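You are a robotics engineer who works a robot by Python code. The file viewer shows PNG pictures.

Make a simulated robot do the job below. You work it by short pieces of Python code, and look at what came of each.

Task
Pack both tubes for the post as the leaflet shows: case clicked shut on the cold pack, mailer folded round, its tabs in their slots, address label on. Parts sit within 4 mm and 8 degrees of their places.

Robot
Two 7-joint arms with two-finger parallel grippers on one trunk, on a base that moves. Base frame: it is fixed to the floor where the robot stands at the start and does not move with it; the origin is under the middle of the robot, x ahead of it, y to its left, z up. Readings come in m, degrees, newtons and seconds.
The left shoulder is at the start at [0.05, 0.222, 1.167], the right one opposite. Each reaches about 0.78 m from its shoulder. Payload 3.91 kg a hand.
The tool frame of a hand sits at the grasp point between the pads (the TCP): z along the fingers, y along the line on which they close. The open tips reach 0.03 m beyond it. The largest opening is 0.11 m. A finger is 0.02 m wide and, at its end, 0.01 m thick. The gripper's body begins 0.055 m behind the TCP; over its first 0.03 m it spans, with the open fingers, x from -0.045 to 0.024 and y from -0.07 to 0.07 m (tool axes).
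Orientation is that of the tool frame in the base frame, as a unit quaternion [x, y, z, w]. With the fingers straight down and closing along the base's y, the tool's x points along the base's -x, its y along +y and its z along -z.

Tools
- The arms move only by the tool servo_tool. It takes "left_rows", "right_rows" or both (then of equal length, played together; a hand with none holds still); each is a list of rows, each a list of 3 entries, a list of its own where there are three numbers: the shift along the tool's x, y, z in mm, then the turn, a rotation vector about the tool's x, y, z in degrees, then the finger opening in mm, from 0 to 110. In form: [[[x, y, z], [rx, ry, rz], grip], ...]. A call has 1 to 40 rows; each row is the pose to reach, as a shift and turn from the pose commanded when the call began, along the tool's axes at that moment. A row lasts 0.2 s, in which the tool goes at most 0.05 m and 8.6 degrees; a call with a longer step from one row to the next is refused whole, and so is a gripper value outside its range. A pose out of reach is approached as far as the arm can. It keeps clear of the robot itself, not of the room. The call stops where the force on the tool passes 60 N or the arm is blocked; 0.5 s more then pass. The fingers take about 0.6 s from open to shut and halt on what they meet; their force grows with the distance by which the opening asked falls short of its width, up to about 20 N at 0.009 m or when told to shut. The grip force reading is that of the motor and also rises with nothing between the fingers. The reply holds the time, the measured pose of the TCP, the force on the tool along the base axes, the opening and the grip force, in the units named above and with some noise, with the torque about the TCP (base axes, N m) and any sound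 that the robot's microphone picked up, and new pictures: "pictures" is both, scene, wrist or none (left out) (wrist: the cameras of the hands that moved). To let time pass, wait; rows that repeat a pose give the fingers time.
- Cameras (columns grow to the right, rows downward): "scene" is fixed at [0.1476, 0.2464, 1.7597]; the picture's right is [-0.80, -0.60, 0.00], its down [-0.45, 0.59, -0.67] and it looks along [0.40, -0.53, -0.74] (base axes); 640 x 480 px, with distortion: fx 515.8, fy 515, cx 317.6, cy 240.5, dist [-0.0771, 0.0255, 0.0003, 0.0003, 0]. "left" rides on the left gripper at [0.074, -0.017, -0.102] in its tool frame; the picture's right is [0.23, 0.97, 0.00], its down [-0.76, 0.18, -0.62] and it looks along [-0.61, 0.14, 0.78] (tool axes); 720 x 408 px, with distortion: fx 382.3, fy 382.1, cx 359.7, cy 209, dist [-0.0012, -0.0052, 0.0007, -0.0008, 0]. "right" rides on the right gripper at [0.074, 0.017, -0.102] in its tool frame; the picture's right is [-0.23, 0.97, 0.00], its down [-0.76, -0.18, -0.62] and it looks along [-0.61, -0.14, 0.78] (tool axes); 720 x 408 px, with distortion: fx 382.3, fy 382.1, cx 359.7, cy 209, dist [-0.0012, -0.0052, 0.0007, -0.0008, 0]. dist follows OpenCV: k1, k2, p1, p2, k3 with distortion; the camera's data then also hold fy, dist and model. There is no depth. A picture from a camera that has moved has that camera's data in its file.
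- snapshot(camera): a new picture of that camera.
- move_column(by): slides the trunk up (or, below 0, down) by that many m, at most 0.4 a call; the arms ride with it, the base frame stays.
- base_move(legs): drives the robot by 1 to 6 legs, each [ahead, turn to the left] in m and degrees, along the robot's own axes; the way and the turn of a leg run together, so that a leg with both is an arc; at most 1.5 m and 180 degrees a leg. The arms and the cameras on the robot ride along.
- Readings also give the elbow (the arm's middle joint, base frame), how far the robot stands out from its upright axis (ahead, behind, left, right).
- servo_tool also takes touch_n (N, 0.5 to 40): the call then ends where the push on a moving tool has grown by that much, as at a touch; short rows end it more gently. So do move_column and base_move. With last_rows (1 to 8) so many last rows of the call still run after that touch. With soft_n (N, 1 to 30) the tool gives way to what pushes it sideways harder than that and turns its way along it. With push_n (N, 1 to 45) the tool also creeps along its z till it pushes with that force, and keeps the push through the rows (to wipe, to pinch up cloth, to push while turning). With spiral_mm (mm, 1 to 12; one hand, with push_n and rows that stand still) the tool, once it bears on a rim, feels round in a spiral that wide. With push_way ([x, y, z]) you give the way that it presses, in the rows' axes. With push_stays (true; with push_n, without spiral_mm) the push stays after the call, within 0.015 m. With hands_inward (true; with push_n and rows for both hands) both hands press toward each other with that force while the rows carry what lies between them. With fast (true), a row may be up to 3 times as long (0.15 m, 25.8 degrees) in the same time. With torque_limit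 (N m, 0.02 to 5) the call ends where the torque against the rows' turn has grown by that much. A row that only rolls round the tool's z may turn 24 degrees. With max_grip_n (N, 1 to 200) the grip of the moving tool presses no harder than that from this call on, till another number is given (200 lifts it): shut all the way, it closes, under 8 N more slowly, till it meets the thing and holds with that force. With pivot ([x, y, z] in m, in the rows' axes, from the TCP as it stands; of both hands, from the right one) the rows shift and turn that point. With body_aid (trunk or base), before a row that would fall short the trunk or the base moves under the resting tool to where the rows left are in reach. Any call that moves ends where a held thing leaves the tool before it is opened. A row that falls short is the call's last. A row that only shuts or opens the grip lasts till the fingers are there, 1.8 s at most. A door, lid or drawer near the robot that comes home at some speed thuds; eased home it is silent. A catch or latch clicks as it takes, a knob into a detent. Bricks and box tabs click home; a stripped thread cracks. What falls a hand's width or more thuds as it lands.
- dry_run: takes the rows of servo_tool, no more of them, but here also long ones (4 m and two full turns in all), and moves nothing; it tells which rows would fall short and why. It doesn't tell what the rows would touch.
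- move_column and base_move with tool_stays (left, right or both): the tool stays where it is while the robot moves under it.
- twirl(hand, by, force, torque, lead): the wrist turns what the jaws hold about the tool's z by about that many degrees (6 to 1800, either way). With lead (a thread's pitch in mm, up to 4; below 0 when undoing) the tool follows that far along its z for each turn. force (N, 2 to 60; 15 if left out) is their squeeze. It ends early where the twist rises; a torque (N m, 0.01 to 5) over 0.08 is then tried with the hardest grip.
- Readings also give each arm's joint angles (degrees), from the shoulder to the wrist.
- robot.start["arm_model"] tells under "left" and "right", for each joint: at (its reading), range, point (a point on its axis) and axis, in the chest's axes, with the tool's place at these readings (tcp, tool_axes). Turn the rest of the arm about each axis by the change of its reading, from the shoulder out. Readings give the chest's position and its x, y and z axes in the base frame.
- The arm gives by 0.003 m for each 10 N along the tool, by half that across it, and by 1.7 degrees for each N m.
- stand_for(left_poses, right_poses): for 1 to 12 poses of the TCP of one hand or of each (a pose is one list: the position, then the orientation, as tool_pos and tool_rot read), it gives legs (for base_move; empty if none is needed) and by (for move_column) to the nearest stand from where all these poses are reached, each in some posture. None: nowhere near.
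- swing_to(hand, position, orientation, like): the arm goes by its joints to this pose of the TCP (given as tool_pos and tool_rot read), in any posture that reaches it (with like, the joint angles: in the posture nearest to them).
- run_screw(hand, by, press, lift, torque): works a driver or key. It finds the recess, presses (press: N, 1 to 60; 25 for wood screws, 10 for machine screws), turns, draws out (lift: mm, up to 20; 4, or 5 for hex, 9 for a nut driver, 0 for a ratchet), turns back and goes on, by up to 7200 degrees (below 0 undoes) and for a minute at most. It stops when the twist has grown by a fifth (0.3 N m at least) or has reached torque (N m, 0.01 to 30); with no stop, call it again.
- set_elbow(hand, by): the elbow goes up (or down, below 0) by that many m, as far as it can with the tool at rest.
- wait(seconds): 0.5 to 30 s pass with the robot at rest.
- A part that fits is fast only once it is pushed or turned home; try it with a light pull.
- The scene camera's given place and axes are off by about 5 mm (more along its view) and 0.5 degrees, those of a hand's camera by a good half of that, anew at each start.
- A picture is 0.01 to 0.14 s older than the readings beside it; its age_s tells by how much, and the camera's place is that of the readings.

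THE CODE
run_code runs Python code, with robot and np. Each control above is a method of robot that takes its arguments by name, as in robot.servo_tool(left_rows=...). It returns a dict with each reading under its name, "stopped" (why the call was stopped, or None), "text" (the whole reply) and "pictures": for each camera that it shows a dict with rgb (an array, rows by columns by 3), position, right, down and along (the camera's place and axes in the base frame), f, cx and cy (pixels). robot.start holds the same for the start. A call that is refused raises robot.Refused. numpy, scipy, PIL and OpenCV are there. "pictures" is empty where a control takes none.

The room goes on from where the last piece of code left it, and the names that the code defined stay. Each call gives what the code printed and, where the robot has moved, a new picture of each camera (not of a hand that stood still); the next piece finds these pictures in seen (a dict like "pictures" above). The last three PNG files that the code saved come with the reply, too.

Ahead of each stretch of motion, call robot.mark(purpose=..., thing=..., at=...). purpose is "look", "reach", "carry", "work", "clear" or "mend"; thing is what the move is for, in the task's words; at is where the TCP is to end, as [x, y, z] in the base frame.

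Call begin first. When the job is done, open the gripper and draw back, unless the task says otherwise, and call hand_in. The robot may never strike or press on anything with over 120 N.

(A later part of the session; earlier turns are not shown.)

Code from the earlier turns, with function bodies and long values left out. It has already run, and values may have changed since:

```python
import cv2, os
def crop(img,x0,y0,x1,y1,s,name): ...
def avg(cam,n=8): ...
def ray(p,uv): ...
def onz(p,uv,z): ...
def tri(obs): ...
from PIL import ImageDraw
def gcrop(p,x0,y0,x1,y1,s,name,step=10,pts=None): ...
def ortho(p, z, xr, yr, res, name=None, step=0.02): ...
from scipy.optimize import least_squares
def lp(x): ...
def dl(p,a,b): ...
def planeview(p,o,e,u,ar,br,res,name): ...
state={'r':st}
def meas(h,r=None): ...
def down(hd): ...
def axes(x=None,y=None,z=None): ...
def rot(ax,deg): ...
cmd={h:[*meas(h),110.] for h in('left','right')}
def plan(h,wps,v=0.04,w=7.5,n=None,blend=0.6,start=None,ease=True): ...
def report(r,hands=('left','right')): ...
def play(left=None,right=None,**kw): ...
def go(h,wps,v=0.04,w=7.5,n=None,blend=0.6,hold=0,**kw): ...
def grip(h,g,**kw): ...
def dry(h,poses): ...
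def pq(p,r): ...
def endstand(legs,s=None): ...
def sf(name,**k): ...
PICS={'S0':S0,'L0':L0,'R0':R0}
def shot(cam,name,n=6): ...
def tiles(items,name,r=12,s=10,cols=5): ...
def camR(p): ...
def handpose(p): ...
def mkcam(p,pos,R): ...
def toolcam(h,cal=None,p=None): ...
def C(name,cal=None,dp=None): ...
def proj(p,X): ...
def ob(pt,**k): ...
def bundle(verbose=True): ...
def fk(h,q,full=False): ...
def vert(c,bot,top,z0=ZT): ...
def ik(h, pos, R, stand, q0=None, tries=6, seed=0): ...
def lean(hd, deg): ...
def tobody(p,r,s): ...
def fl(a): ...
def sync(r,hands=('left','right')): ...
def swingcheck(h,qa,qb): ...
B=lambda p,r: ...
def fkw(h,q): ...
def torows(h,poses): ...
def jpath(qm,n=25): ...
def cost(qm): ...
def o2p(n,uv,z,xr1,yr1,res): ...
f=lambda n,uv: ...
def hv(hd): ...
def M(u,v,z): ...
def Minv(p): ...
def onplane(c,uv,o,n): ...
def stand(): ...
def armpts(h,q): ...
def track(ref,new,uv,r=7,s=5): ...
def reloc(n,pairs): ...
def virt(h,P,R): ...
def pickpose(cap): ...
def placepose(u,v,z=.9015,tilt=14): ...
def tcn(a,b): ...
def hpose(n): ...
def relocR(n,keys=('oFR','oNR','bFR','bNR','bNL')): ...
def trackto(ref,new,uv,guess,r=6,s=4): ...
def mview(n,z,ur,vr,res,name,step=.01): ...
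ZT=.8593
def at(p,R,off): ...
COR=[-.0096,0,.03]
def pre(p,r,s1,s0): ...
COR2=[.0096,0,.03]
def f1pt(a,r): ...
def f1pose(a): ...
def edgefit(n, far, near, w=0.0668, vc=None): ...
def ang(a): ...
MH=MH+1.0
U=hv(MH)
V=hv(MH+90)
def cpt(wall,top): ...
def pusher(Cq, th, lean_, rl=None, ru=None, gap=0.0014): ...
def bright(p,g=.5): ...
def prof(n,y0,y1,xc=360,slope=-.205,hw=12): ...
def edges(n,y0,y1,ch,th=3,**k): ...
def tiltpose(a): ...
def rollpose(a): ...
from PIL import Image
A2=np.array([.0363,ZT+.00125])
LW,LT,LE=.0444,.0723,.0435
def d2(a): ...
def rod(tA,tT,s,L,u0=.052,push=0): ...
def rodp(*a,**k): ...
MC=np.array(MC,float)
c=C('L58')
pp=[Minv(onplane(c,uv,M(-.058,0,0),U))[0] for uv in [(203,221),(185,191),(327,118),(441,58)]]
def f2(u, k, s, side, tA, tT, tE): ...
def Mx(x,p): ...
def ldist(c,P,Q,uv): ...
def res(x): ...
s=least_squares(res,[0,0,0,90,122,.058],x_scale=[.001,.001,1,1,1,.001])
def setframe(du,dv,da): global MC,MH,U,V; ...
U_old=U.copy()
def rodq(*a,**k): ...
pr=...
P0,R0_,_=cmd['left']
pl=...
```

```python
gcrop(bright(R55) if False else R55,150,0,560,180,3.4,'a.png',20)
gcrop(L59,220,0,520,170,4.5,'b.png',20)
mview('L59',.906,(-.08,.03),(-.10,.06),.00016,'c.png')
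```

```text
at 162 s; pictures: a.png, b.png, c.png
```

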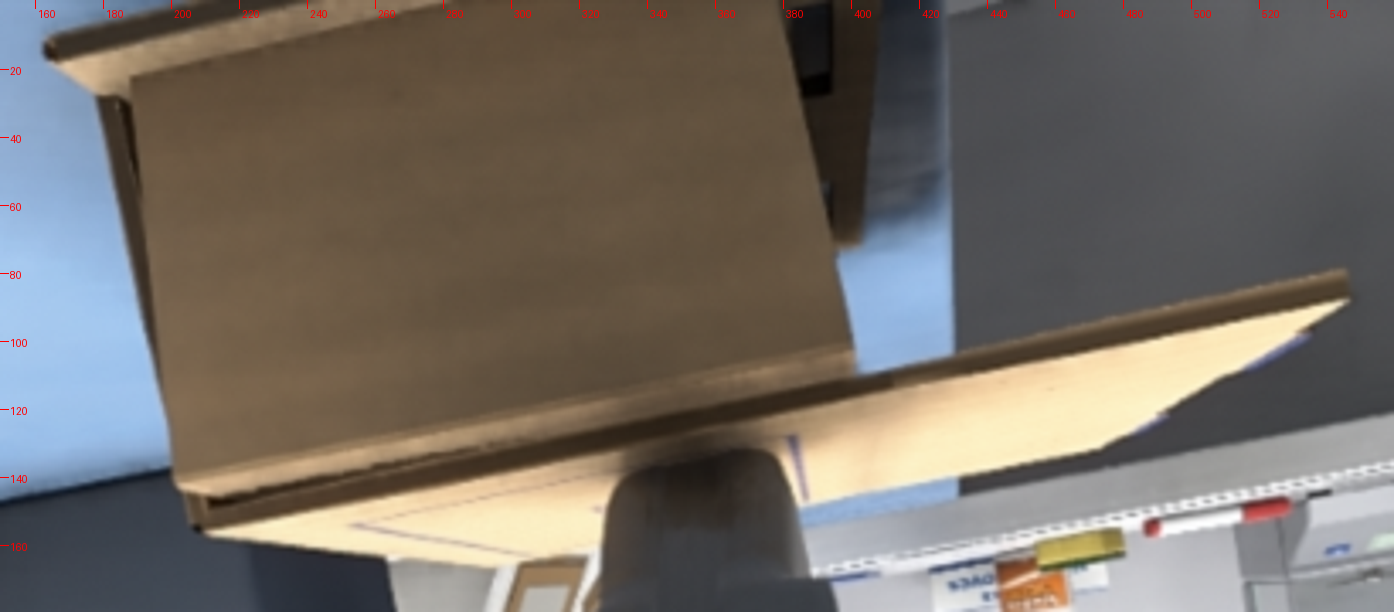

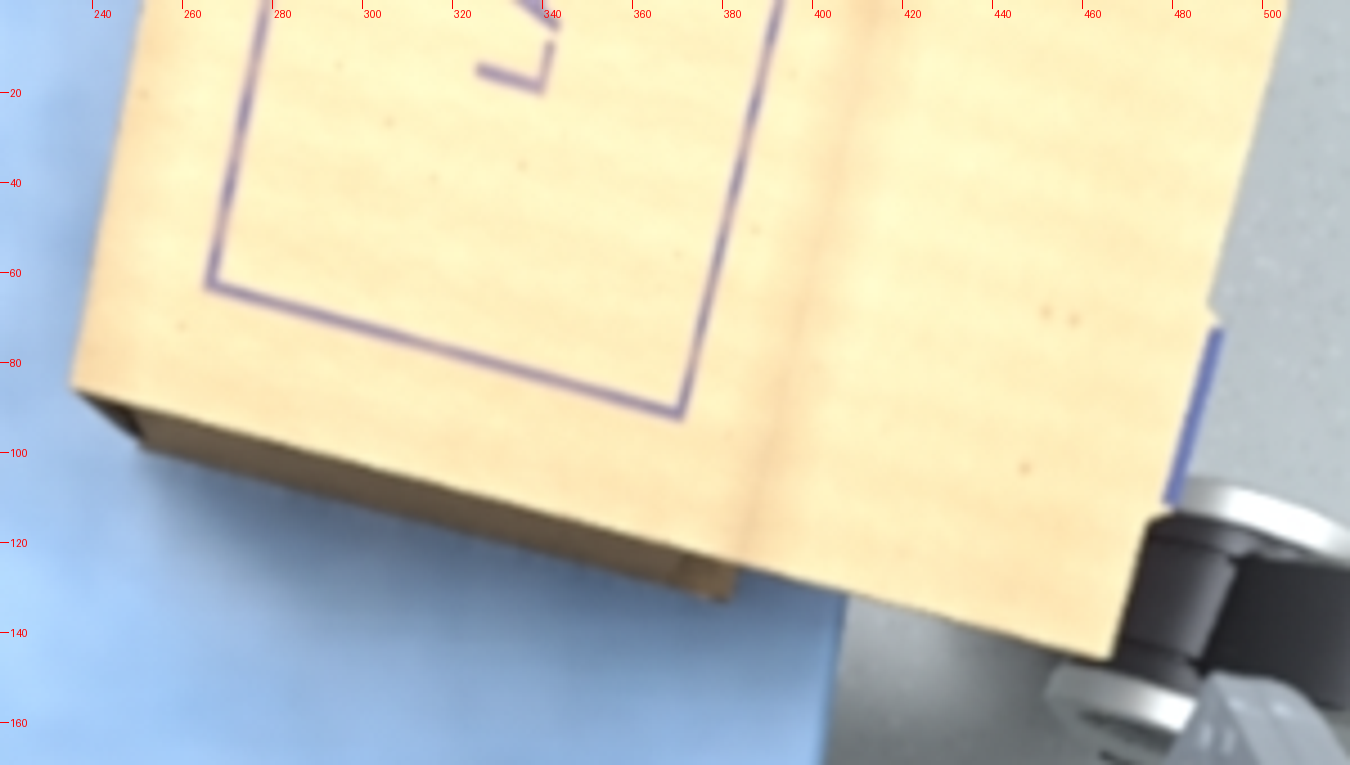

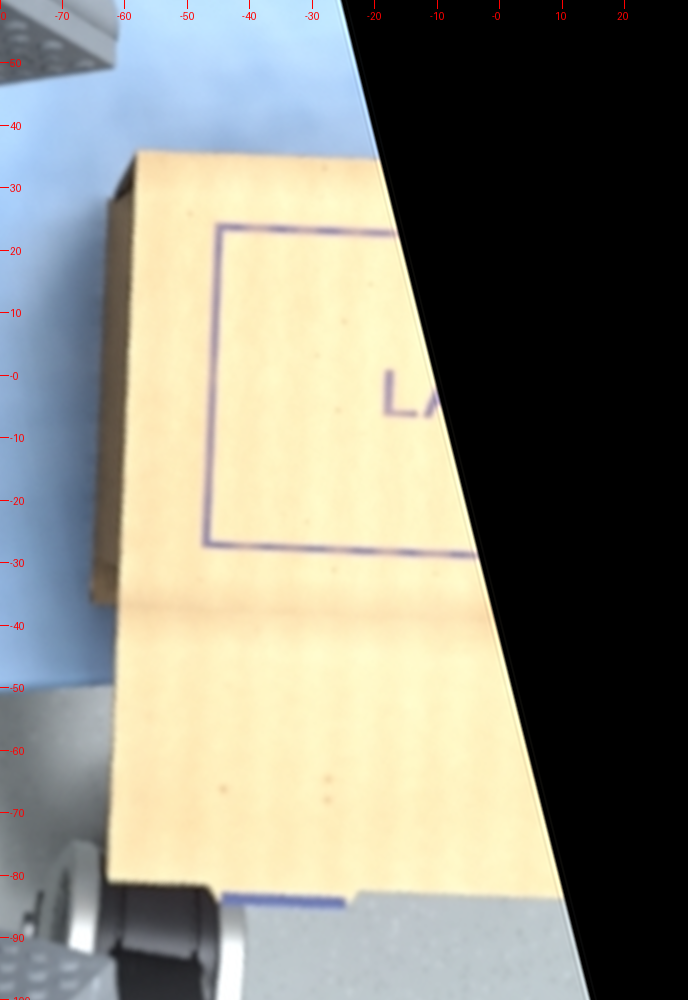

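```python
def res(x):
    t=(x[3],x[4],x[4]);ul,ur=-x[5],x[5];cl,cr=C('L59'),C('R55')
    F=lambda *a:Mx(x,f2(*a,*t));dl=x[6:9];dr=x[9:12]
    o=[proj(cl,np.array([F(ul,1,0,1),F(ul,2,LE,1),F(ul,0,0,1),Mx(x,[-.0585,-.0444,ZT+.001])])+dl)-[(235.6,85.5),(466.5,146),(251,99),(381.5,133)],
       proj(cr,np.array([F(ur,1,0,1),F(ur,2,LE,1),F(ur,2,LE,-1),F(ul,2,LE,1),Mx(x,[-.0585,-.0444,ZT+.0025]),Mx(x,[.0657,.0368,ZT+.0025]),F(ul,1,0,1)])+dr)-[(207,156),(546,87.5),(545.5,78.5),(473,131),(402,71),(164,17.5),(290,166.5)]]
    o[1][-1]*=.2
    return np.r_[np.concatenate(o).ravel(),ldist(cl,F(ul,1,0,1)+dl,F(0,1,0,1)+dl,(252,0)),ldist(cl,F(ul,2,LE,1)+dl,F(0,2,LE,1)+dl,(505.5,0)),(x[3]-91)/2,dl/.001,dr/.001]
s=least_squares(res,[0,0,0,90,180,.058]+[0]*6,x_scale=[.001,.001,1,1,1,.001]+[.001]*6);print(s.x,s.fun.round(1))
fit55=s.x
c=C('R55');print([Minv(onz(c,uv,ZT))[0] for uv in[(428,20),(431,140)]]);c=C('L59');print([Minv(onz(c,uv,ZT))[0] for uv in[(407,133),(389,255)]])
```

```text
[ -0.0014  -0.0024  -2.1479  90.6514 180.262    0.0577  -0.0002   0.0008
   0.0006   0.0002  -0.0008   0.0007] [ 0.8  0.8 -1.1 -0.2 -2.4 -1.7  1.4  0.1 -0.5 -1.4  0.2 -0.4 -0.5  0.8
 -0.3  0.1  1.8  1.1  0.1  0.2  0.6 -0.2 -1.   0.1 -0.2 -0.2  0.8  0.6
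  0.2 -0.8  0.7]
[array([ 0.005 , -0.0566,  0.8593]), array([-0.6629, -0.0969,  0.8593])]
[array([-0.0589, -0.0601,  0.8593]), array([-0.1379, -0.0656,  0.8593])]
at 162 s; pictures: none, as the robot has not moved
```

```python
setframe(*fit55[:3])
OFFL=np.array([.002,.0008,.001]);UG=-.010
def lpose(g,zt,rho=0,gap=.0015,ask=0,L=-25):
    P,R=at(M(UG,.0376+gap-g/2000,zt),lean(MH,L),COR);a=M(0,*A2);Rr=rot(U,-rho)
    return a+Rr.apply(P-a)+OFFL,Rr*R,g-ask
def lphi(phi,d=.0345,gap=.002,ask=0):
    f=np.radians(phi);g=min(110,1000*(.0376+gap+.036+d*np.cos(f)+.00125*np.sin(f)))
    return lpose(g,.905-d*np.sin(f)+.00125*np.cos(f)-.002,0,gap,ask)
wps=[lpose(110,.922,gap=.003),(*lpose(110,.906,gap=.003),2)]+[(*lphi(p,gap=gp,ask=a),3.3) for p,gp,a in[(15,.003,0),(30,.0025,.5),(45,.002,1),(58,.0015,1.5),(68,.001,2)]]
pl=plan('left',wps,v=.02)
for a in pl: print(Minv(a[0]+a[1].apply(COR)-OFFL),round(a[2]))
robot.mark(purpose='work',thing='mailer, front wall',at=fl(pl[-1][0]))
r=play(left=pl+[pl[-1]])
shot('right','R56');shot('left','L60');shot('scene','S26')
gcrop(R56,150,0,560,180,3.4,'a.png',20)
P,R=meas('left');print(Minv(P+R.apply(COR)))
```

```text
[-0.0709 -0.017   0.937 ] 110
[-0.053  -0.0163  0.9326] 110
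[-0.0352 -0.0155  0.9282] 110
[-0.0191 -0.0148  0.9233] 110
[-0.0111 -0.0144  0.9161] 110
[-0.01   -0.0144  0.9076] 110
[-0.01   -0.0144  0.9008] 110
[-0.01   -0.0142  0.8949] 110
[-0.01   -0.0134  0.8892] 107
[-0.01   -0.0121  0.8836] 103
[-0.01   -0.01    0.8783] 98
[-0.01   -0.0071  0.8734] 91
[-0.01   -0.0057  0.8715] 87
t 164.7 stopped: None {"left joints allow a turn about the tool's z of": [170.0, -220.0]}
  left [ 0.4752 -0.55    0.9052] err mm [-1.8 -0.5  1.5] deg [ 0.  -0.1  0.1] F [1.2, 0.4, 4.1] T [0.0, 0.09, 0.0] open 0.088 2.6 q [99.2, 12.5, -116.5, 97.0, -82.1, 40.0, -2.7]
R56 cam in tool [ 0.075   0.018  -0.1038] [-0.6069 -0.1403  0.7824]
L60 cam in tool [ 0.072  -0.017  -0.1025] [-0.6087  0.1409  0.7808]
[-0.0104 -0.0055  0.8739]
at 165 s; pictures: scene, left, a.png
```

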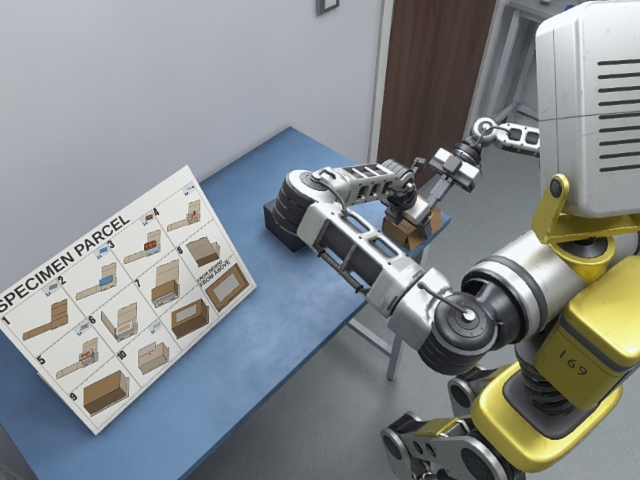

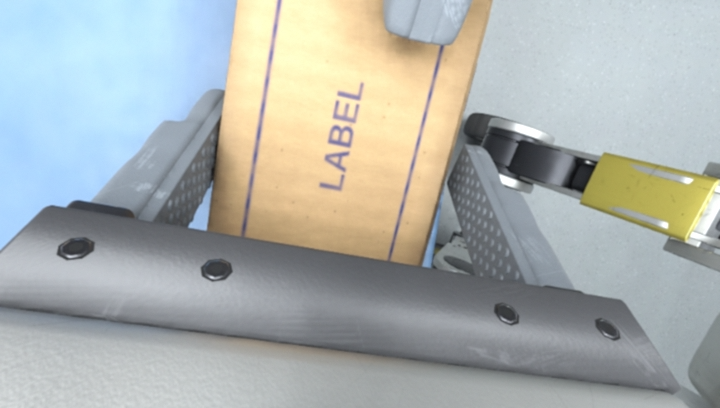

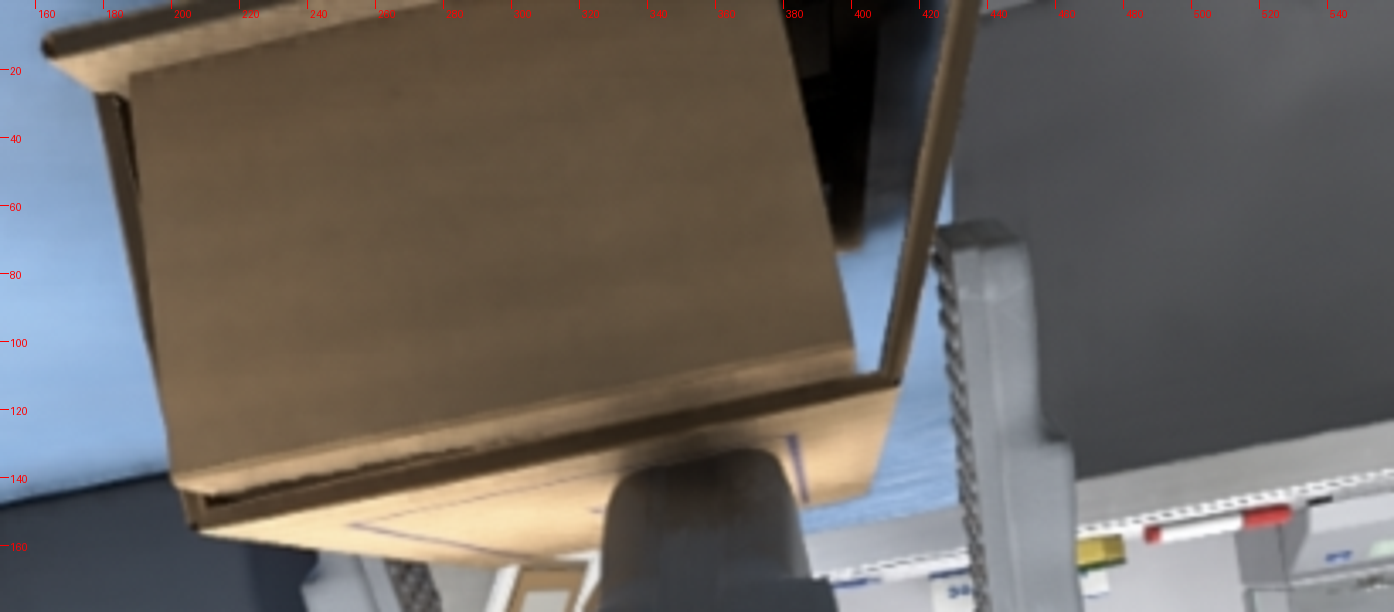

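```python
q=state['r']['right_joint angles']
pts=[M(.04,-.0375,.862),M(.02,-.0375,.862),M(-.02,-.0375,.862),M(-.04,-.0375,.862),M(.058,-.0375,.906),M(.0585,0,.862)]
for dh,L,u,v in[(0,55,.04,-.02),(-25,55,.042,-.022),(-25,45,.042,-.022),(-30,35,.044,-.022),(-40,45,.044,-.022),(-40,35,.044,-.022),(-45,40,.046,-.024)]:
    P,R=at(M(u,v,.917),lean(MH+dh,L),COR2);c=virt('right',P,R)
    print(dh,L,Minv(c['position']),proj(c,pts).round(0).tolist(),ik('right',P,R,stand(),q0=q))
c=C('R56');pp=[Minv(onplane(c,uv,M(.0577,0,0),U))[0] for uv in [(411,110),(434,0)]];print(pp,np.degrees(np.arctan2(pp[0][2]-pp[1][2],pp[0][1]-pp[1][1])))
print(Minv(C('L60')['position']))
```

```text
0 55 [ 0.1858 -0.0376  0.9385] [[371.0, -22.0], [376.0, 3.0], [382.0, 38.0], [385.0, 51.0], [391.0, 84.0], [256.0, -22.0]] (np.float64(0.0), array([ 49.,  56., -57., 102., -61.,  65., 111.]))
-25 55 [ 0.1667 -0.0996  0.9385] [[363.0, -27.0], [389.0, -8.0], [427.0, 20.0], [441.0, 30.0], [359.0, 89.0], [252.0, 1.0]] (np.float64(0.0), array([ 42.,  67., -57., 120., -79.,  40., 140.]))
-25 45 [ 0.1614 -0.0971  0.9635] [[366.0, -13.0], [391.0, 10.0], [429.0, 45.0], [444.0, 59.0], [358.0, 80.0], [262.0, 12.0]] (np.float64(0.0), array([ 47.,  63., -57., 121., -91.,  52., 154.]))
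-30 35 [ 0.1475 -0.1021  0.987 ] [[371.0, 3.0], [399.0, 28.0], [442.0, 66.0], [459.0, 81.0], [356.0, 76.0], [277.0, 32.0]] (np.float64(0.0), array([  40.,   53.,  -43.,  123., -105.,   73.,  168.]))
-40 45 [ 0.1399 -0.1254  0.9635] [[364.0, -17.0], [400.0, 0.0], [456.0, 28.0], [478.0, 39.0], [345.0, 84.0], [272.0, 24.0]] (np.float64(0.0), array([  15.,   41.,  -18.,  129., -118.,   76.,  168.]))
-40 35 [ 0.1321 -0.1188  0.987 ] [[367.0, -1.0], [402.0, 19.0], [457.0, 52.0], [480.0, 65.0], [345.0, 77.0], [281.0, 40.0]] (np.float64(0.0), array([  21.,   29.,  -17.,  127., -125.,   98.,  168.]))
-45 40 [ 0.1292 -0.1321  0.9755] [[365.0, -6.0], [402.0, 10.0], [463.0, 36.0], [489.0, 46.0], [341.0, 85.0], [282.0, 39.0]] (np.float64(0.0), array([  14.,   26.,  -11.,  131., -129.,   95.,  168.]))
[array([ 0.0577, -0.0367,  0.9055]), array([ 0.0577, -0.0497,  0.8723])] 68.53733913303807
[0.0058 0.0079 1.0314]
at 165 s; pictures: none, as the robot has not moved
```

```python
pr=plan('right',[(*at(M(.043,-.017,.916),lean(MH-4,53),COR2),0,3),(*at(M(.055,-.022,.918),lean(MH-22,45),COR2),0)],n=6)
pl=[tuple(cmd['left'])]*2+[lpose(88,.8725,1,.0005,2),lpose(87,.8735,2.5,0,3),lpose(84,.8735,4,0,3),lpose(81,.8735,4.5,0,3.5),lpose(78,.8735,4.5,0,4),lpose(75.5,.8735,4.5,0,5),lpose(75,.8735,4.5,0,4.5)]
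robot.mark(purpose='work',thing='mailer, front wall and its tabs',at=fl(pl[-1][0]))
r=play(left=pl+[pl[-1]],right=pr)
shot('right','R57');shot('left','L61');shot('scene','S27')
gcrop(R57,230,0,530,170,4.5,'a.png',20)
P,R=meas('left');print(Minv(P+R.apply(COR)))
```

```text
t 166.9 stopped: None {"left joints allow a turn about the tool's z of": [160.0, -230.0], "right joints allow a turn about the tool's z of": [20.0, -320.0]}
  left [ 0.484  -0.5508  0.9058] err mm [-2.2  0.5 -2.7] deg [ 0.4 -0.  -0. ] F [-0.6, -0.1, -0.9] T [0.05, -0.03, 0.0] open 0.0753 8.2 q [96.2, 13.4, -113.1, 92.0, -74.5, 44.5, -11.2]
  right [ 0.438  -0.6271  0.9455] err mm [ 0.3 -0.2 -0.5] deg [-0.2 -0.1 -0.1] F [0.1, -0.3, 0.3] T [0.02, 0.0, 0.02] open 0.0002 15.9 q [51.4, 65.8, -61.2, 119.3, -83.6, 51.4, 146.5]
R57 cam in tool [ 0.0749  0.0188 -0.1028] [-0.6071 -0.1408  0.7821]
L61 cam in tool [ 0.0734 -0.0163 -0.1033] [-0.6051  0.1426  0.7832]
[-0.0115  0.0007  0.8746]
at 167 s; pictures: scene, right, left, a.png
```

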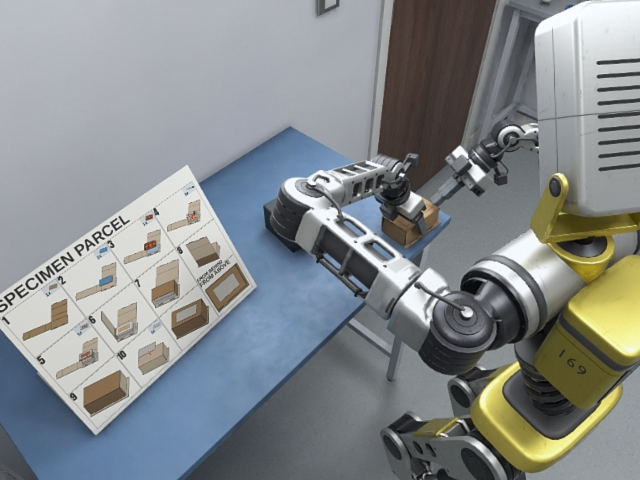

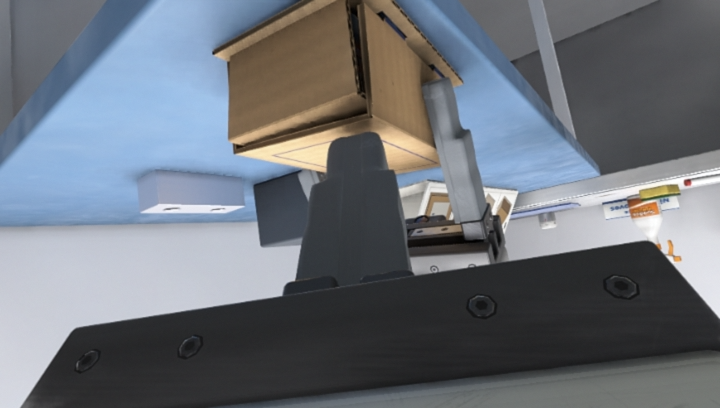

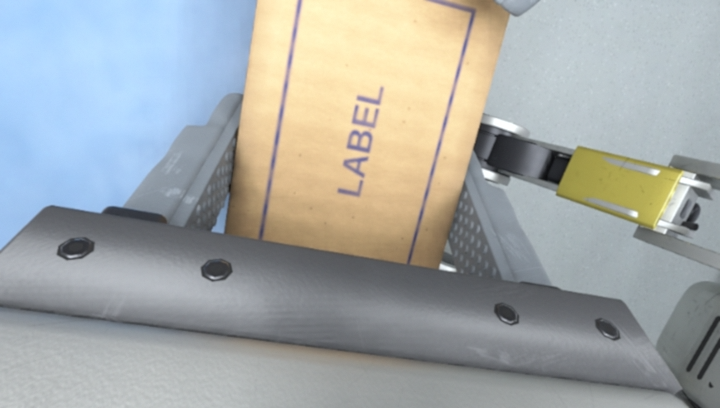

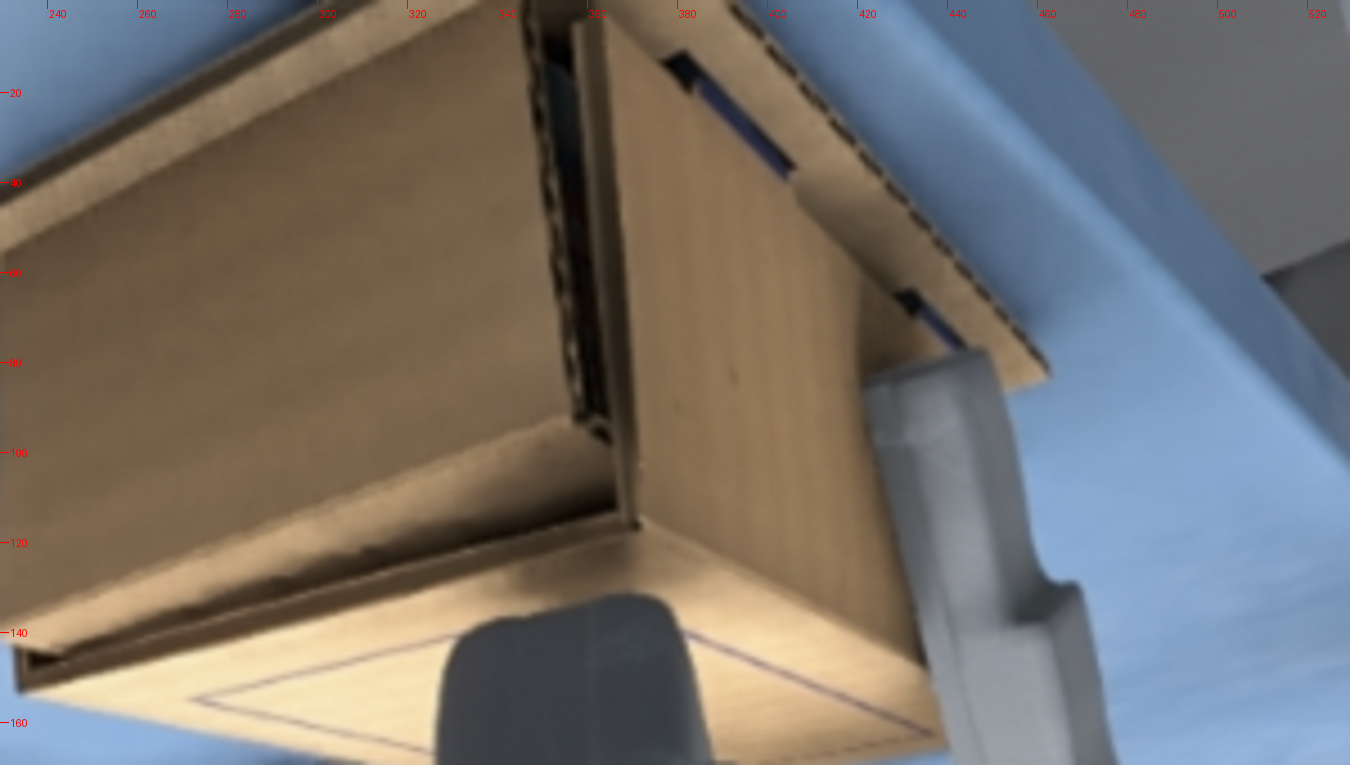

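```python
gcrop(R57,340,0,470,90,10,'a.png',10)
gcrop(R57,200,30,280,170,7,'b.png',10)
def res(x):
    t=x[3:6];w=.0577;cr=C('R57')
    F=lambda *a:Mx(x,f2(*a,*t))+[0,0,x[6]];G=lambda p:Mx(x,p)+[0,0,x[6]]
    o=proj(cr,np.array([F(w,0,LW+.001,1),F(w,2,-.001,1),F(w,2,LE,1),F(w,2,LE,-1),G([-.0585,-.0444,ZT+.0025]),G([.0585,-.0338,.9033]),G([.0657,.0368,ZT+.0025]),G([.0585,.0338,.9033]),G([.0585,.0338,ZT+.0025])]))-[(234,153),(371,116.5),(364,3),(358,5),(463,83),(357,92),(212,54),(228,139),(229,56)]
    return np.r_[o.ravel(),ldist(cr,G([0,-.0444,ZT+.0025]),G([.05,-.0444,ZT+.0025]),(390,0)),ldist(cr,G([.0657,0,ZT+.0025]),G([.0657,-.03,ZT+.0025]),(315,0)),ldist(cr,F(w,2,LE,1),F(0,2,LE,1),(420,57)),x[6]/.001]
s=least_squares(res,[0,0,0,88,176,266,0],x_scale=[.001,.001,1,1,1,1,.001]);print(s.x,s.fun.round(1));print('tab tip',f2(0,2,LE+.003,0,*s.x[3:6]))
```

```text
[ -0.0019   0.0041  -0.006   89.1861 173.7979 263.9002  -0.0003] [-1.6 -1.6  0.8  0.6 -0.2 -0.7  0.2 -0.3 -4.8 -4.2  4.  -0.3 -2.   2.5
  8.9  4.1 -2.1  3.7  1.9  6.2 -0.5 -0.3]
tab tip [ 0.     -0.0399  0.8665]
at 167 s; pictures: a.png, b.png
```

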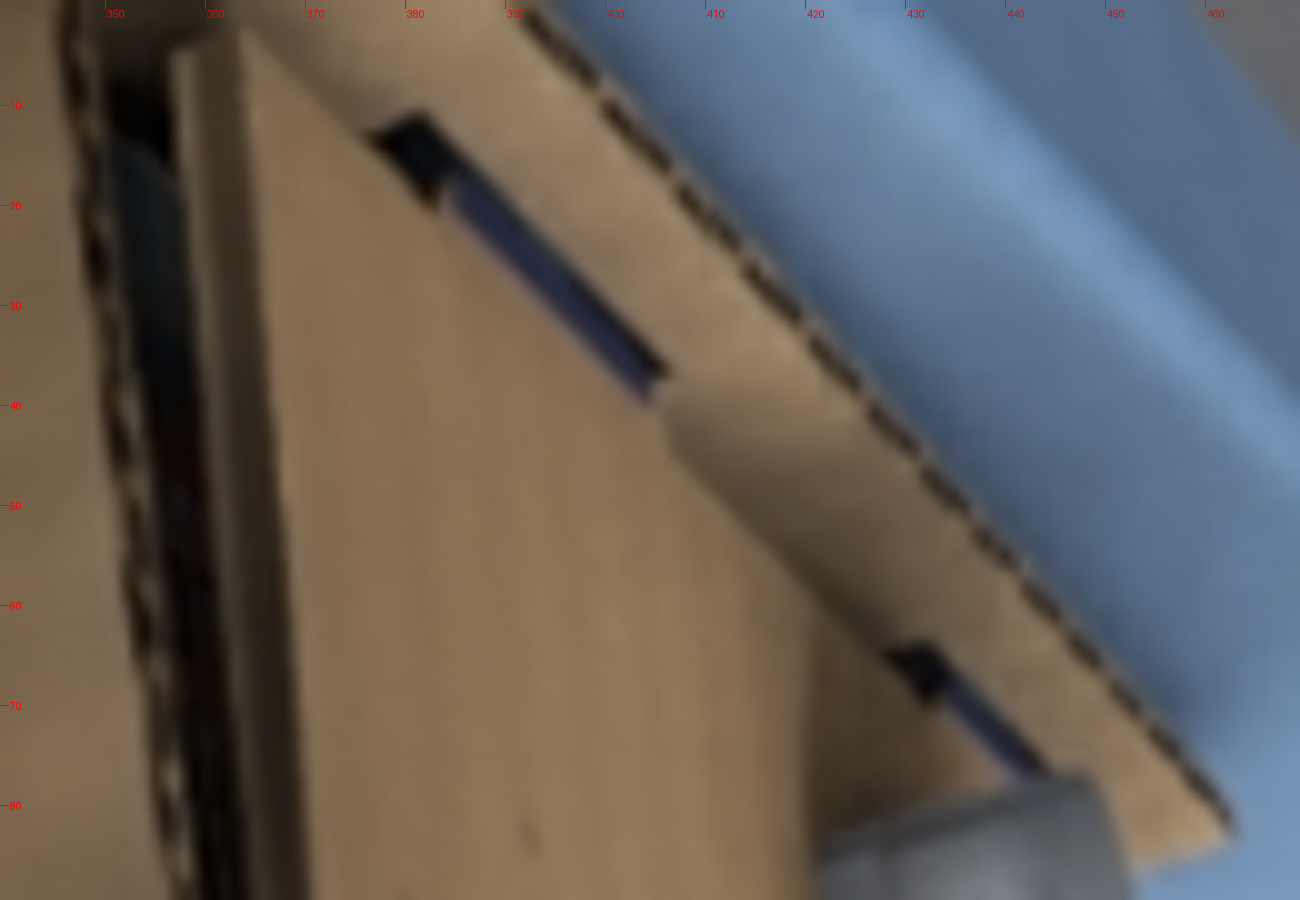

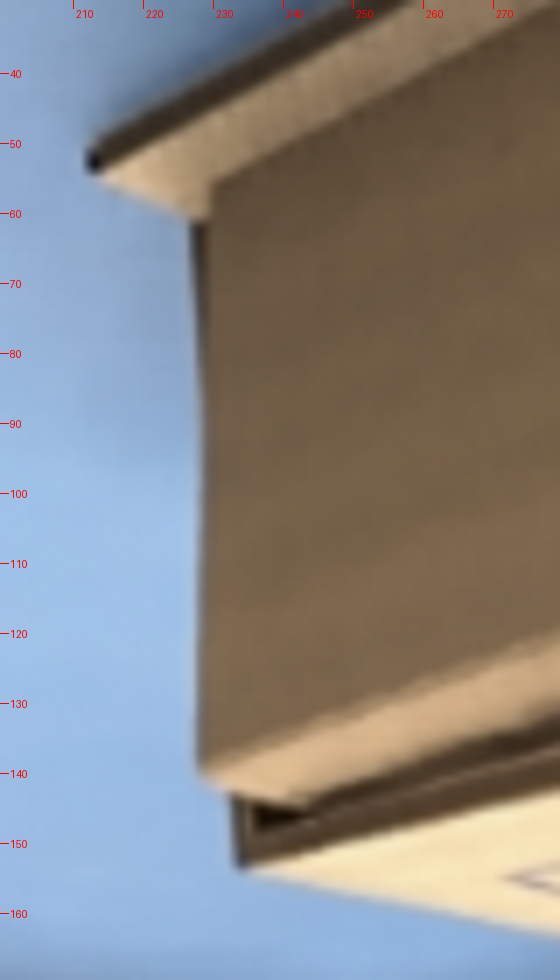

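```python
def Mr(x,p):
    p=np.array(p,float);a=np.radians(-x[7]);o=np.array([.0368,ZT]);d=p[1:]-o;p[1:]=o+[d[0]*np.cos(a)-d[1]*np.sin(a),d[0]*np.sin(a)+d[1]*np.cos(a)];return Mx(x,p)+[0,0,x[6]]
def res(x):
    t=x[3:6];w=.0577;cr=C('R57')
    F=lambda *a:Mr(x,f2(*a,*t));G=lambda p:Mr(x,p)
    o=proj(cr,np.array([F(w,0,LW+.001,1),F(w,2,-.001,1),F(w,2,LE,1),F(w,2,LE,-1),G([-.0585,-.0444,ZT+.0025]),G([.0585,-.0338,.9033]),G([.0657,.0368,ZT+.0025]),G([.0585,.0338,.9033]),G([.0585,.0338,ZT+.0025]),G([.043,-.0384,ZT+.0025]),G([-.0172,-.0384,ZT+.0025])]))-[(234,153),(371,116.5),(364,3),(358,5),(463,83),(357,92),(212,54),(228,139),(229,56),(381.5,10.5),(432,63.5)]
    return np.r_[o.ravel(),ldist(cr,G([0,-.0444,ZT+.0025]),G([.05,-.0444,ZT+.0025]),(390,0)),ldist(cr,G([.0657,0,ZT+.0025]),G([.0657,-.03,ZT+.0025]),(315,0)),ldist(cr,F(w,2,LE,1),F(0,2,LE,1),(420,57)),x[6]/.001]
s=least_squares(res,[0,0,0,88,176,266,0,0],x_scale=[.001,.001,1,1,1,1,.001,1]);print(s.x,s.fun.round(1));print('tab tip',f2(0,2,LE+.003,0,*s.x[3:6]))
```

```text
[ -0.0008   0.0015   0.1891  90.3913 175.762  267.2688  -0.001    3.1473] [-2.3 -3.8  1.1  1.4 -0.4 -1.  -0.1 -0.5 -0.3 -0.7  3.3  6.9 -0.8 -1.5
  7.   2.6 -0.7  0.  -3.3 -1.3 -1.6 -1.6  1.2  2.8 -0.1 -1. ]
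tab tip [ 0.     -0.0383  0.8638]
at 167 s; pictures: none, as the robot has not moved
```

```python
pl=[lpose(75,.8735,rho,0,a) for rho,a in[(4,5),(2.8,6),(1.5,6),(.3,6),(-.7,6),(-1,5)]]
pr=[tuple(cmd['right'])]*2+plan('right',[(*at(M(.045,-.022,.9105),lean(MH-22,45),COR2),0),(*at(M(.044,-.022,.9005),lean(MH-22,45),COR2),0,2.2)],n=9,blend=.1)
robot.mark(purpose='work',thing='mailer, tabs into their slots',at=fl(pr[-1][0]))
r=play(left=pl,right=pr+[pr[-1]]*3)
shot('right','R58');shot('left','L62');shot('scene','S28')
gcrop(R58,200,0,500,170,4.5,'a.png',20)
gcrop(R58,340,0,490,100,9,'b.png',10)
```

```text
t 169.8 stopped: None {'left_mean force': [1.69, 3.68, -3.22], 'right_mean force': [-4.55, -3.81, 16.15], "left joints allow a turn about the tool's z of": [170.0, -220.0], "right joints allow a turn about the tool's z of": [20.0, -320.0], 'heard': 'click, click'}
  left [ 0.4801 -0.551   0.9023] err mm [-1.8 -0.5 -2.8] deg [ 0.2  0.1 -0.4] F [1.9, 2.9, -3.2] T [-0.05, -0.06, 0.01] open 0.0746 10.8 q [98.8, 12.3, -116.7, 96.3, -82.9, 39.9, -3.4]
  right [ 0.4397 -0.6177  0.9364] err mm [-0.1 -1.6  7.9] deg [ 0.1 -0.7 -0. ] F [-5.5, -4.0, 17.2] T [0.06, 0.05, 0.0] open 0.0002 15.4 q [50.2, 64.3, -62.1, 119.3, -86.3, 49.6, 147.4]
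R58 cam in tool [ 0.0753  0.0182 -0.1041] [-0.6063 -0.142   0.7825]
L62 cam in tool [ 0.0737 -0.0172 -0.1027] [-0.6076  0.137   0.7823]
at 170 s; pictures: scene, right, left, a.png, b.png
```

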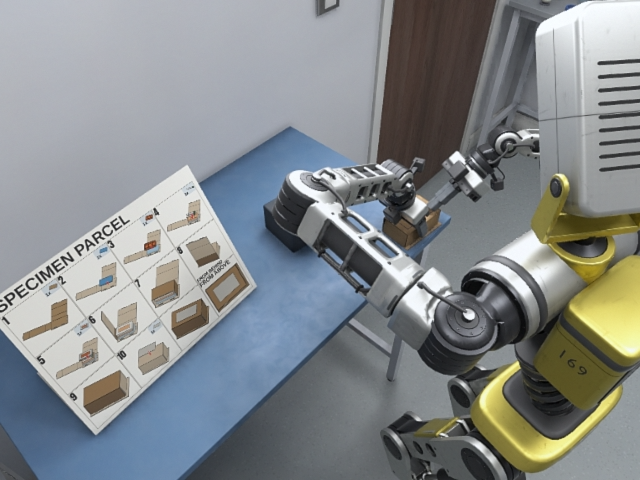

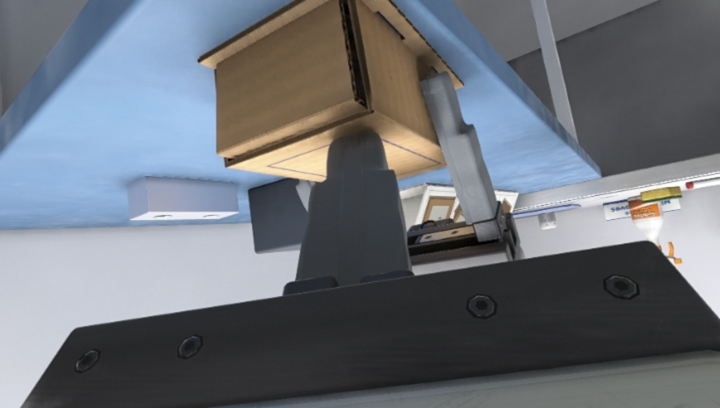

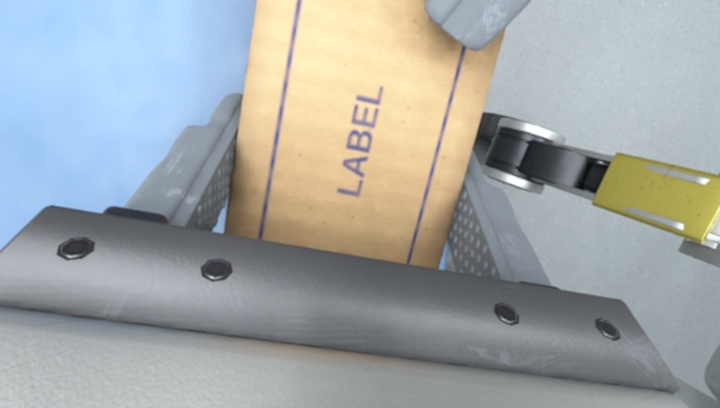

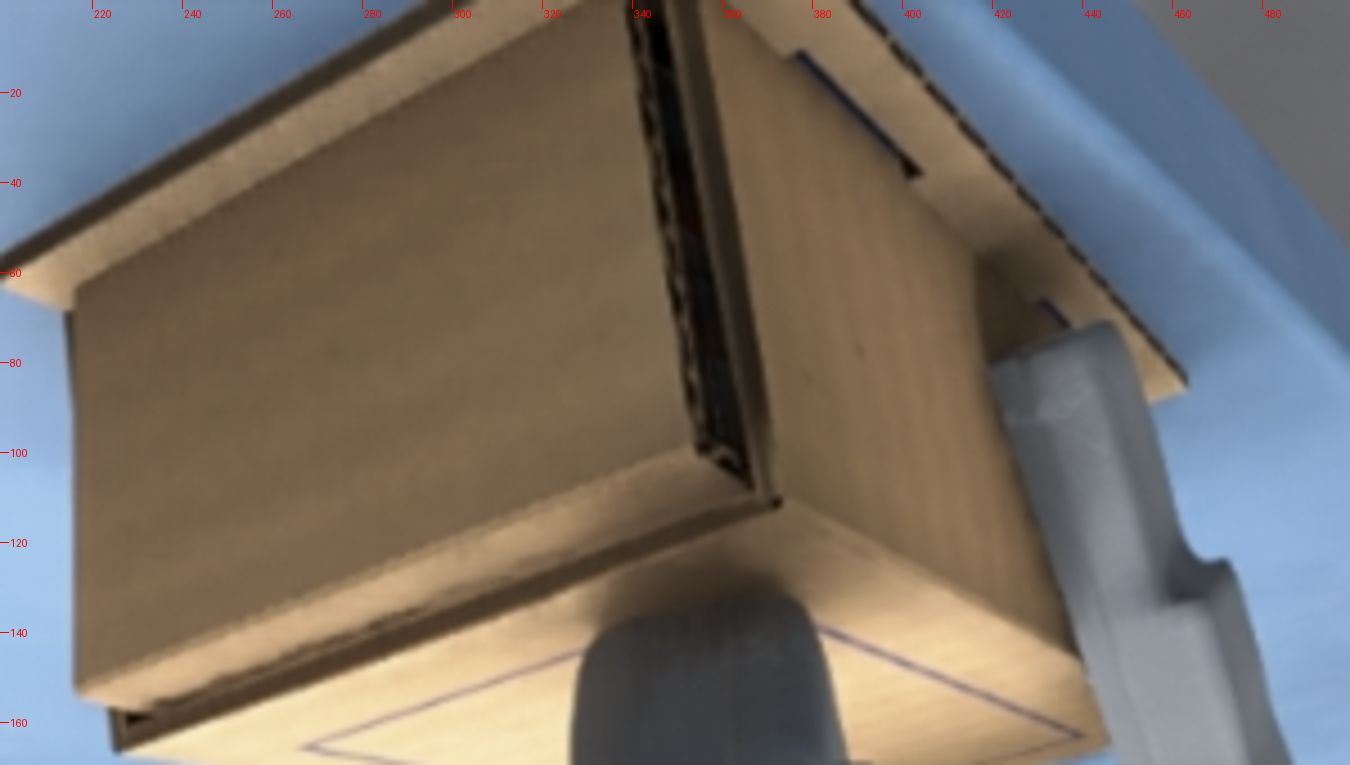

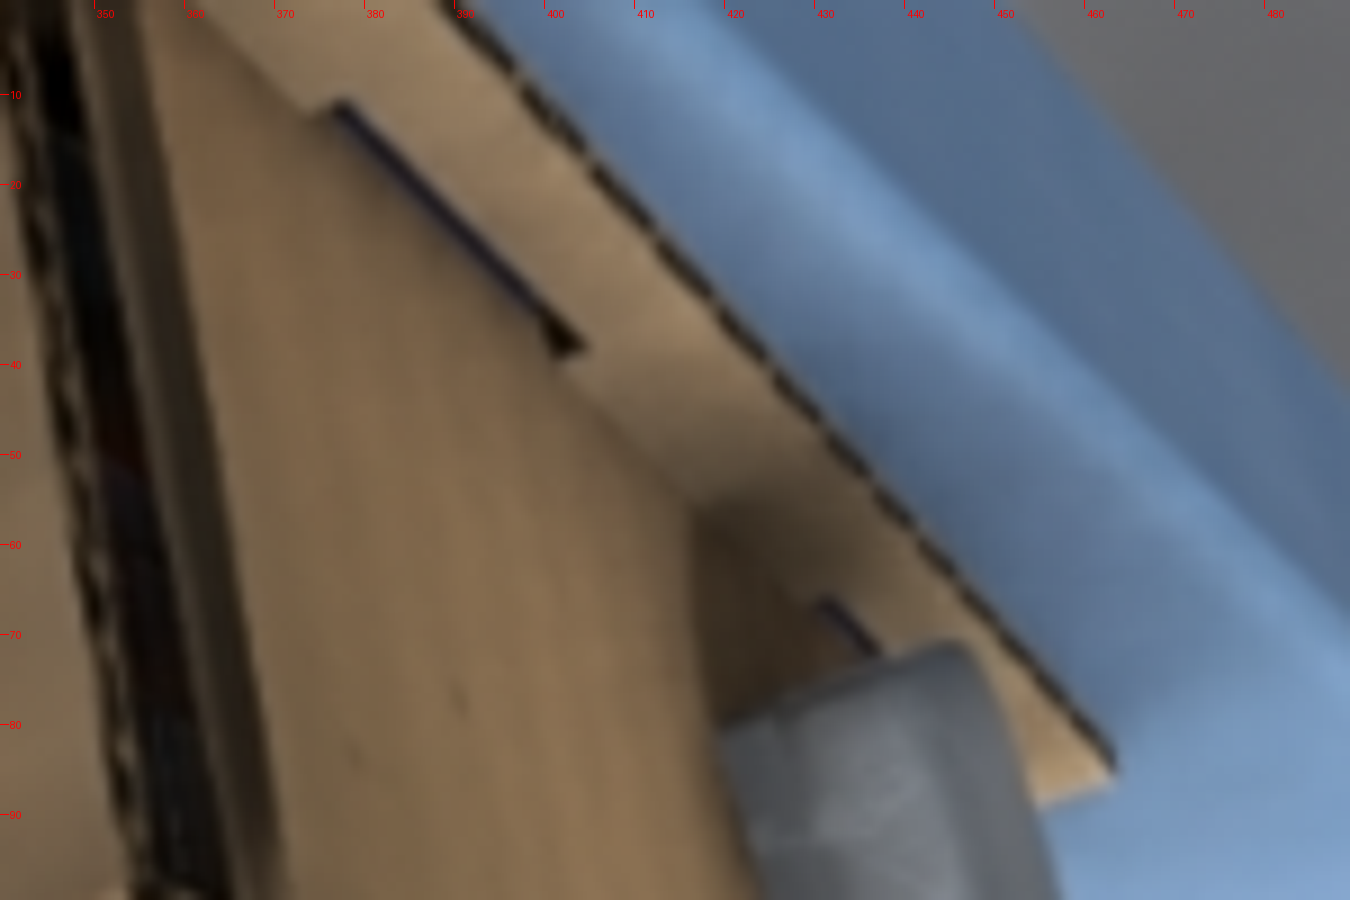

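```python
LB=np.array([(0.690,-0.384,.934),(0.6785,-0.428,.934),(0.599,-0.4095,.934),(0.608,-0.365,.934)])
cand=[]
for n in PICS:
    c=C(n);d=(LB-c['position'])@np.array(c['along'])
    if (d<.03).any():continue
    uv=proj(c,LB);h,w=PICS[n]['rgb'].shape[:2]
    k=((uv[:,0]>0)&(uv[:,0]<w)&(uv[:,1]>0)&(uv[:,1]<(h if n[0]=='S' else 300))).sum()
    if k>=2:cand.append((n,k,round(float(d.mean()),2)))
print(cand)
def sheet(names,fn,cols=5,W=280):
    I=Image.new('RGB',(cols*W,((len(names)+cols-1)//cols)*W))
    for i,n in enumerate(names):
        uv=proj(C(n),LB);m=uv.mean(0);rr=np.abs(uv-m).max()*1.5+5;s_=W/(2*rr)
        im=cv2.warpAffine(PICS[n]['rgb'],np.array([[1/s_,0,m[0]-rr],[0,1/s_,m[1]-rr]]),(W,W),flags=cv2.INTER_CUBIC|cv2.WARP_INVERSE_MAP)
        c=Image.fromarray(im);ImageDraw.Draw(c).text((3,3),n,fill='red');I.paste(c,((i%cols)*W,(i//cols)*W))
    I.save(fn)
nm=[c[0] for c in cand if c[0][0]!='S']
sheet(nm[:20],'a.png');sheet(nm[20:40]+['S2','S23'],'b.png')
```

```text
[('S0', np.int64(4), 1.15), ('S1', np.int64(4), 1.15), ('S2', np.int64(4), 1.15), ('S3', np.int64(4), 1.15), ('L4', np.int64(3), 0.29), ('S4', np.int64(4), 1.15), ('S5', np.int64(4), 1.15), ('L12', np.int64(2), 0.2), ('R8', np.int64(4), 0.25), ('S6', np.int64(4), 1.15), ('R9', np.int64(2), 0.23), ('L13', np.int64(2), 0.2), ('L14', np.int64(2), 0.2), ('L15', np.int64(2), 0.2), ('R13', np.int64(4), 0.2), ('L16', np.int64(2), 0.2), ('L17', np.int64(2), 0.19), ('L18', np.int64(2), 0.2), ('R16', np.int64(4), 0.51), ('R17', np.int64(4), 0.51), ('R18', np.int64(4), 0.51), ('R19', np.int64(4), 0.51), ('R20', np.int64(4), 0.51), ('R21', np.int64(4), 0.51), ('R22', np.int64(4), 0.51), ('R23', np.int64(4), 0.51), ('R24', np.int64(4), 0.51), ('L28', np.int64(2), 0.16), ('R25', np.int64(4), 0.52), ('S7', np.int64(4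), 1.15), ('R26', np.int64(4), 0.52), ('L31', np.int64(2), 0.16), ('R27', np.int64(4), 0.52), ('S8', np.int64(4), 1.15), ('S9', np.int64(4), 1.15), ('S10', np.int64(4), 1.15), ('L33', np.int64(4), 0.28), ('S11', np.int64(4), 1.15), ('L34', np.int64(4), 0.28), ('S12', np.int64(4), 1.15), ('L35', np.int64(2), 0.13), ('S13', np.int64(4), 1.15), ('L36', np.int64(3), 0.28), ('S14', np.int64(4), 1.15), ('S15', np.int64(4), 1.15), ('R34', np.int64(4), 0.44), ('S16', np.int64(4), 1.15), ('R35', np.int64(4), 0.42), ('S17', np.int64(4), 1.15), ('R36', np.int64(4), 0.42), ('R37', np.int64(4), 0.42), ('R38', np.int64(4), 0.42), ('R39', np.int64(4), 0.42), ('R40', np.int64(4), 0.42), ('R41', np.int64(4), 0.42), ('R42', np.int64(4), 0.42), ('R43', np.int64(4), 0.42), ('R44', np.int64(4), 0.42), ('S18', np.int64(4), 1.15), ('R45', np.int64(4), 0.42), ('R46', np.int64(4), 0.42), ('R47', np.int64(4), 0.42), ('R48', np.int64(4), 0.42), ('S19', np.int64(4), 1.15), ('S20', np.int64(4), 1.15), ('R49', np.int64(4), 0.42), ('R50', np.int64(4), 0.4), ('S21', np.int64(4), 1.15), ('R51', np.int64(4), 0.39), ('S22', np.int64(4), 1.15), ('R52', np.int64(4), 0.39), ('R53', np.int64(4), 0.39), ('S23', np.int64(4), 1.15), ('R54', np.int64(4), 0.39), ('S24', np.int64(4), 1.15), ('R55', np.int64(4), 0.4), ('S25', np.int64(4), 1.15), ('R56', np.int64(4), 0.4), ('S26', np.int64(4), 1.15), ('R57', np.int64(4), 0.44), ('S27', np.int64(4), 1.15), ('R58', np.int64(4), 0.43), ('S28', np.int64(4), 1.15)]
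at 170 s; pictures: a.png, b.png
```

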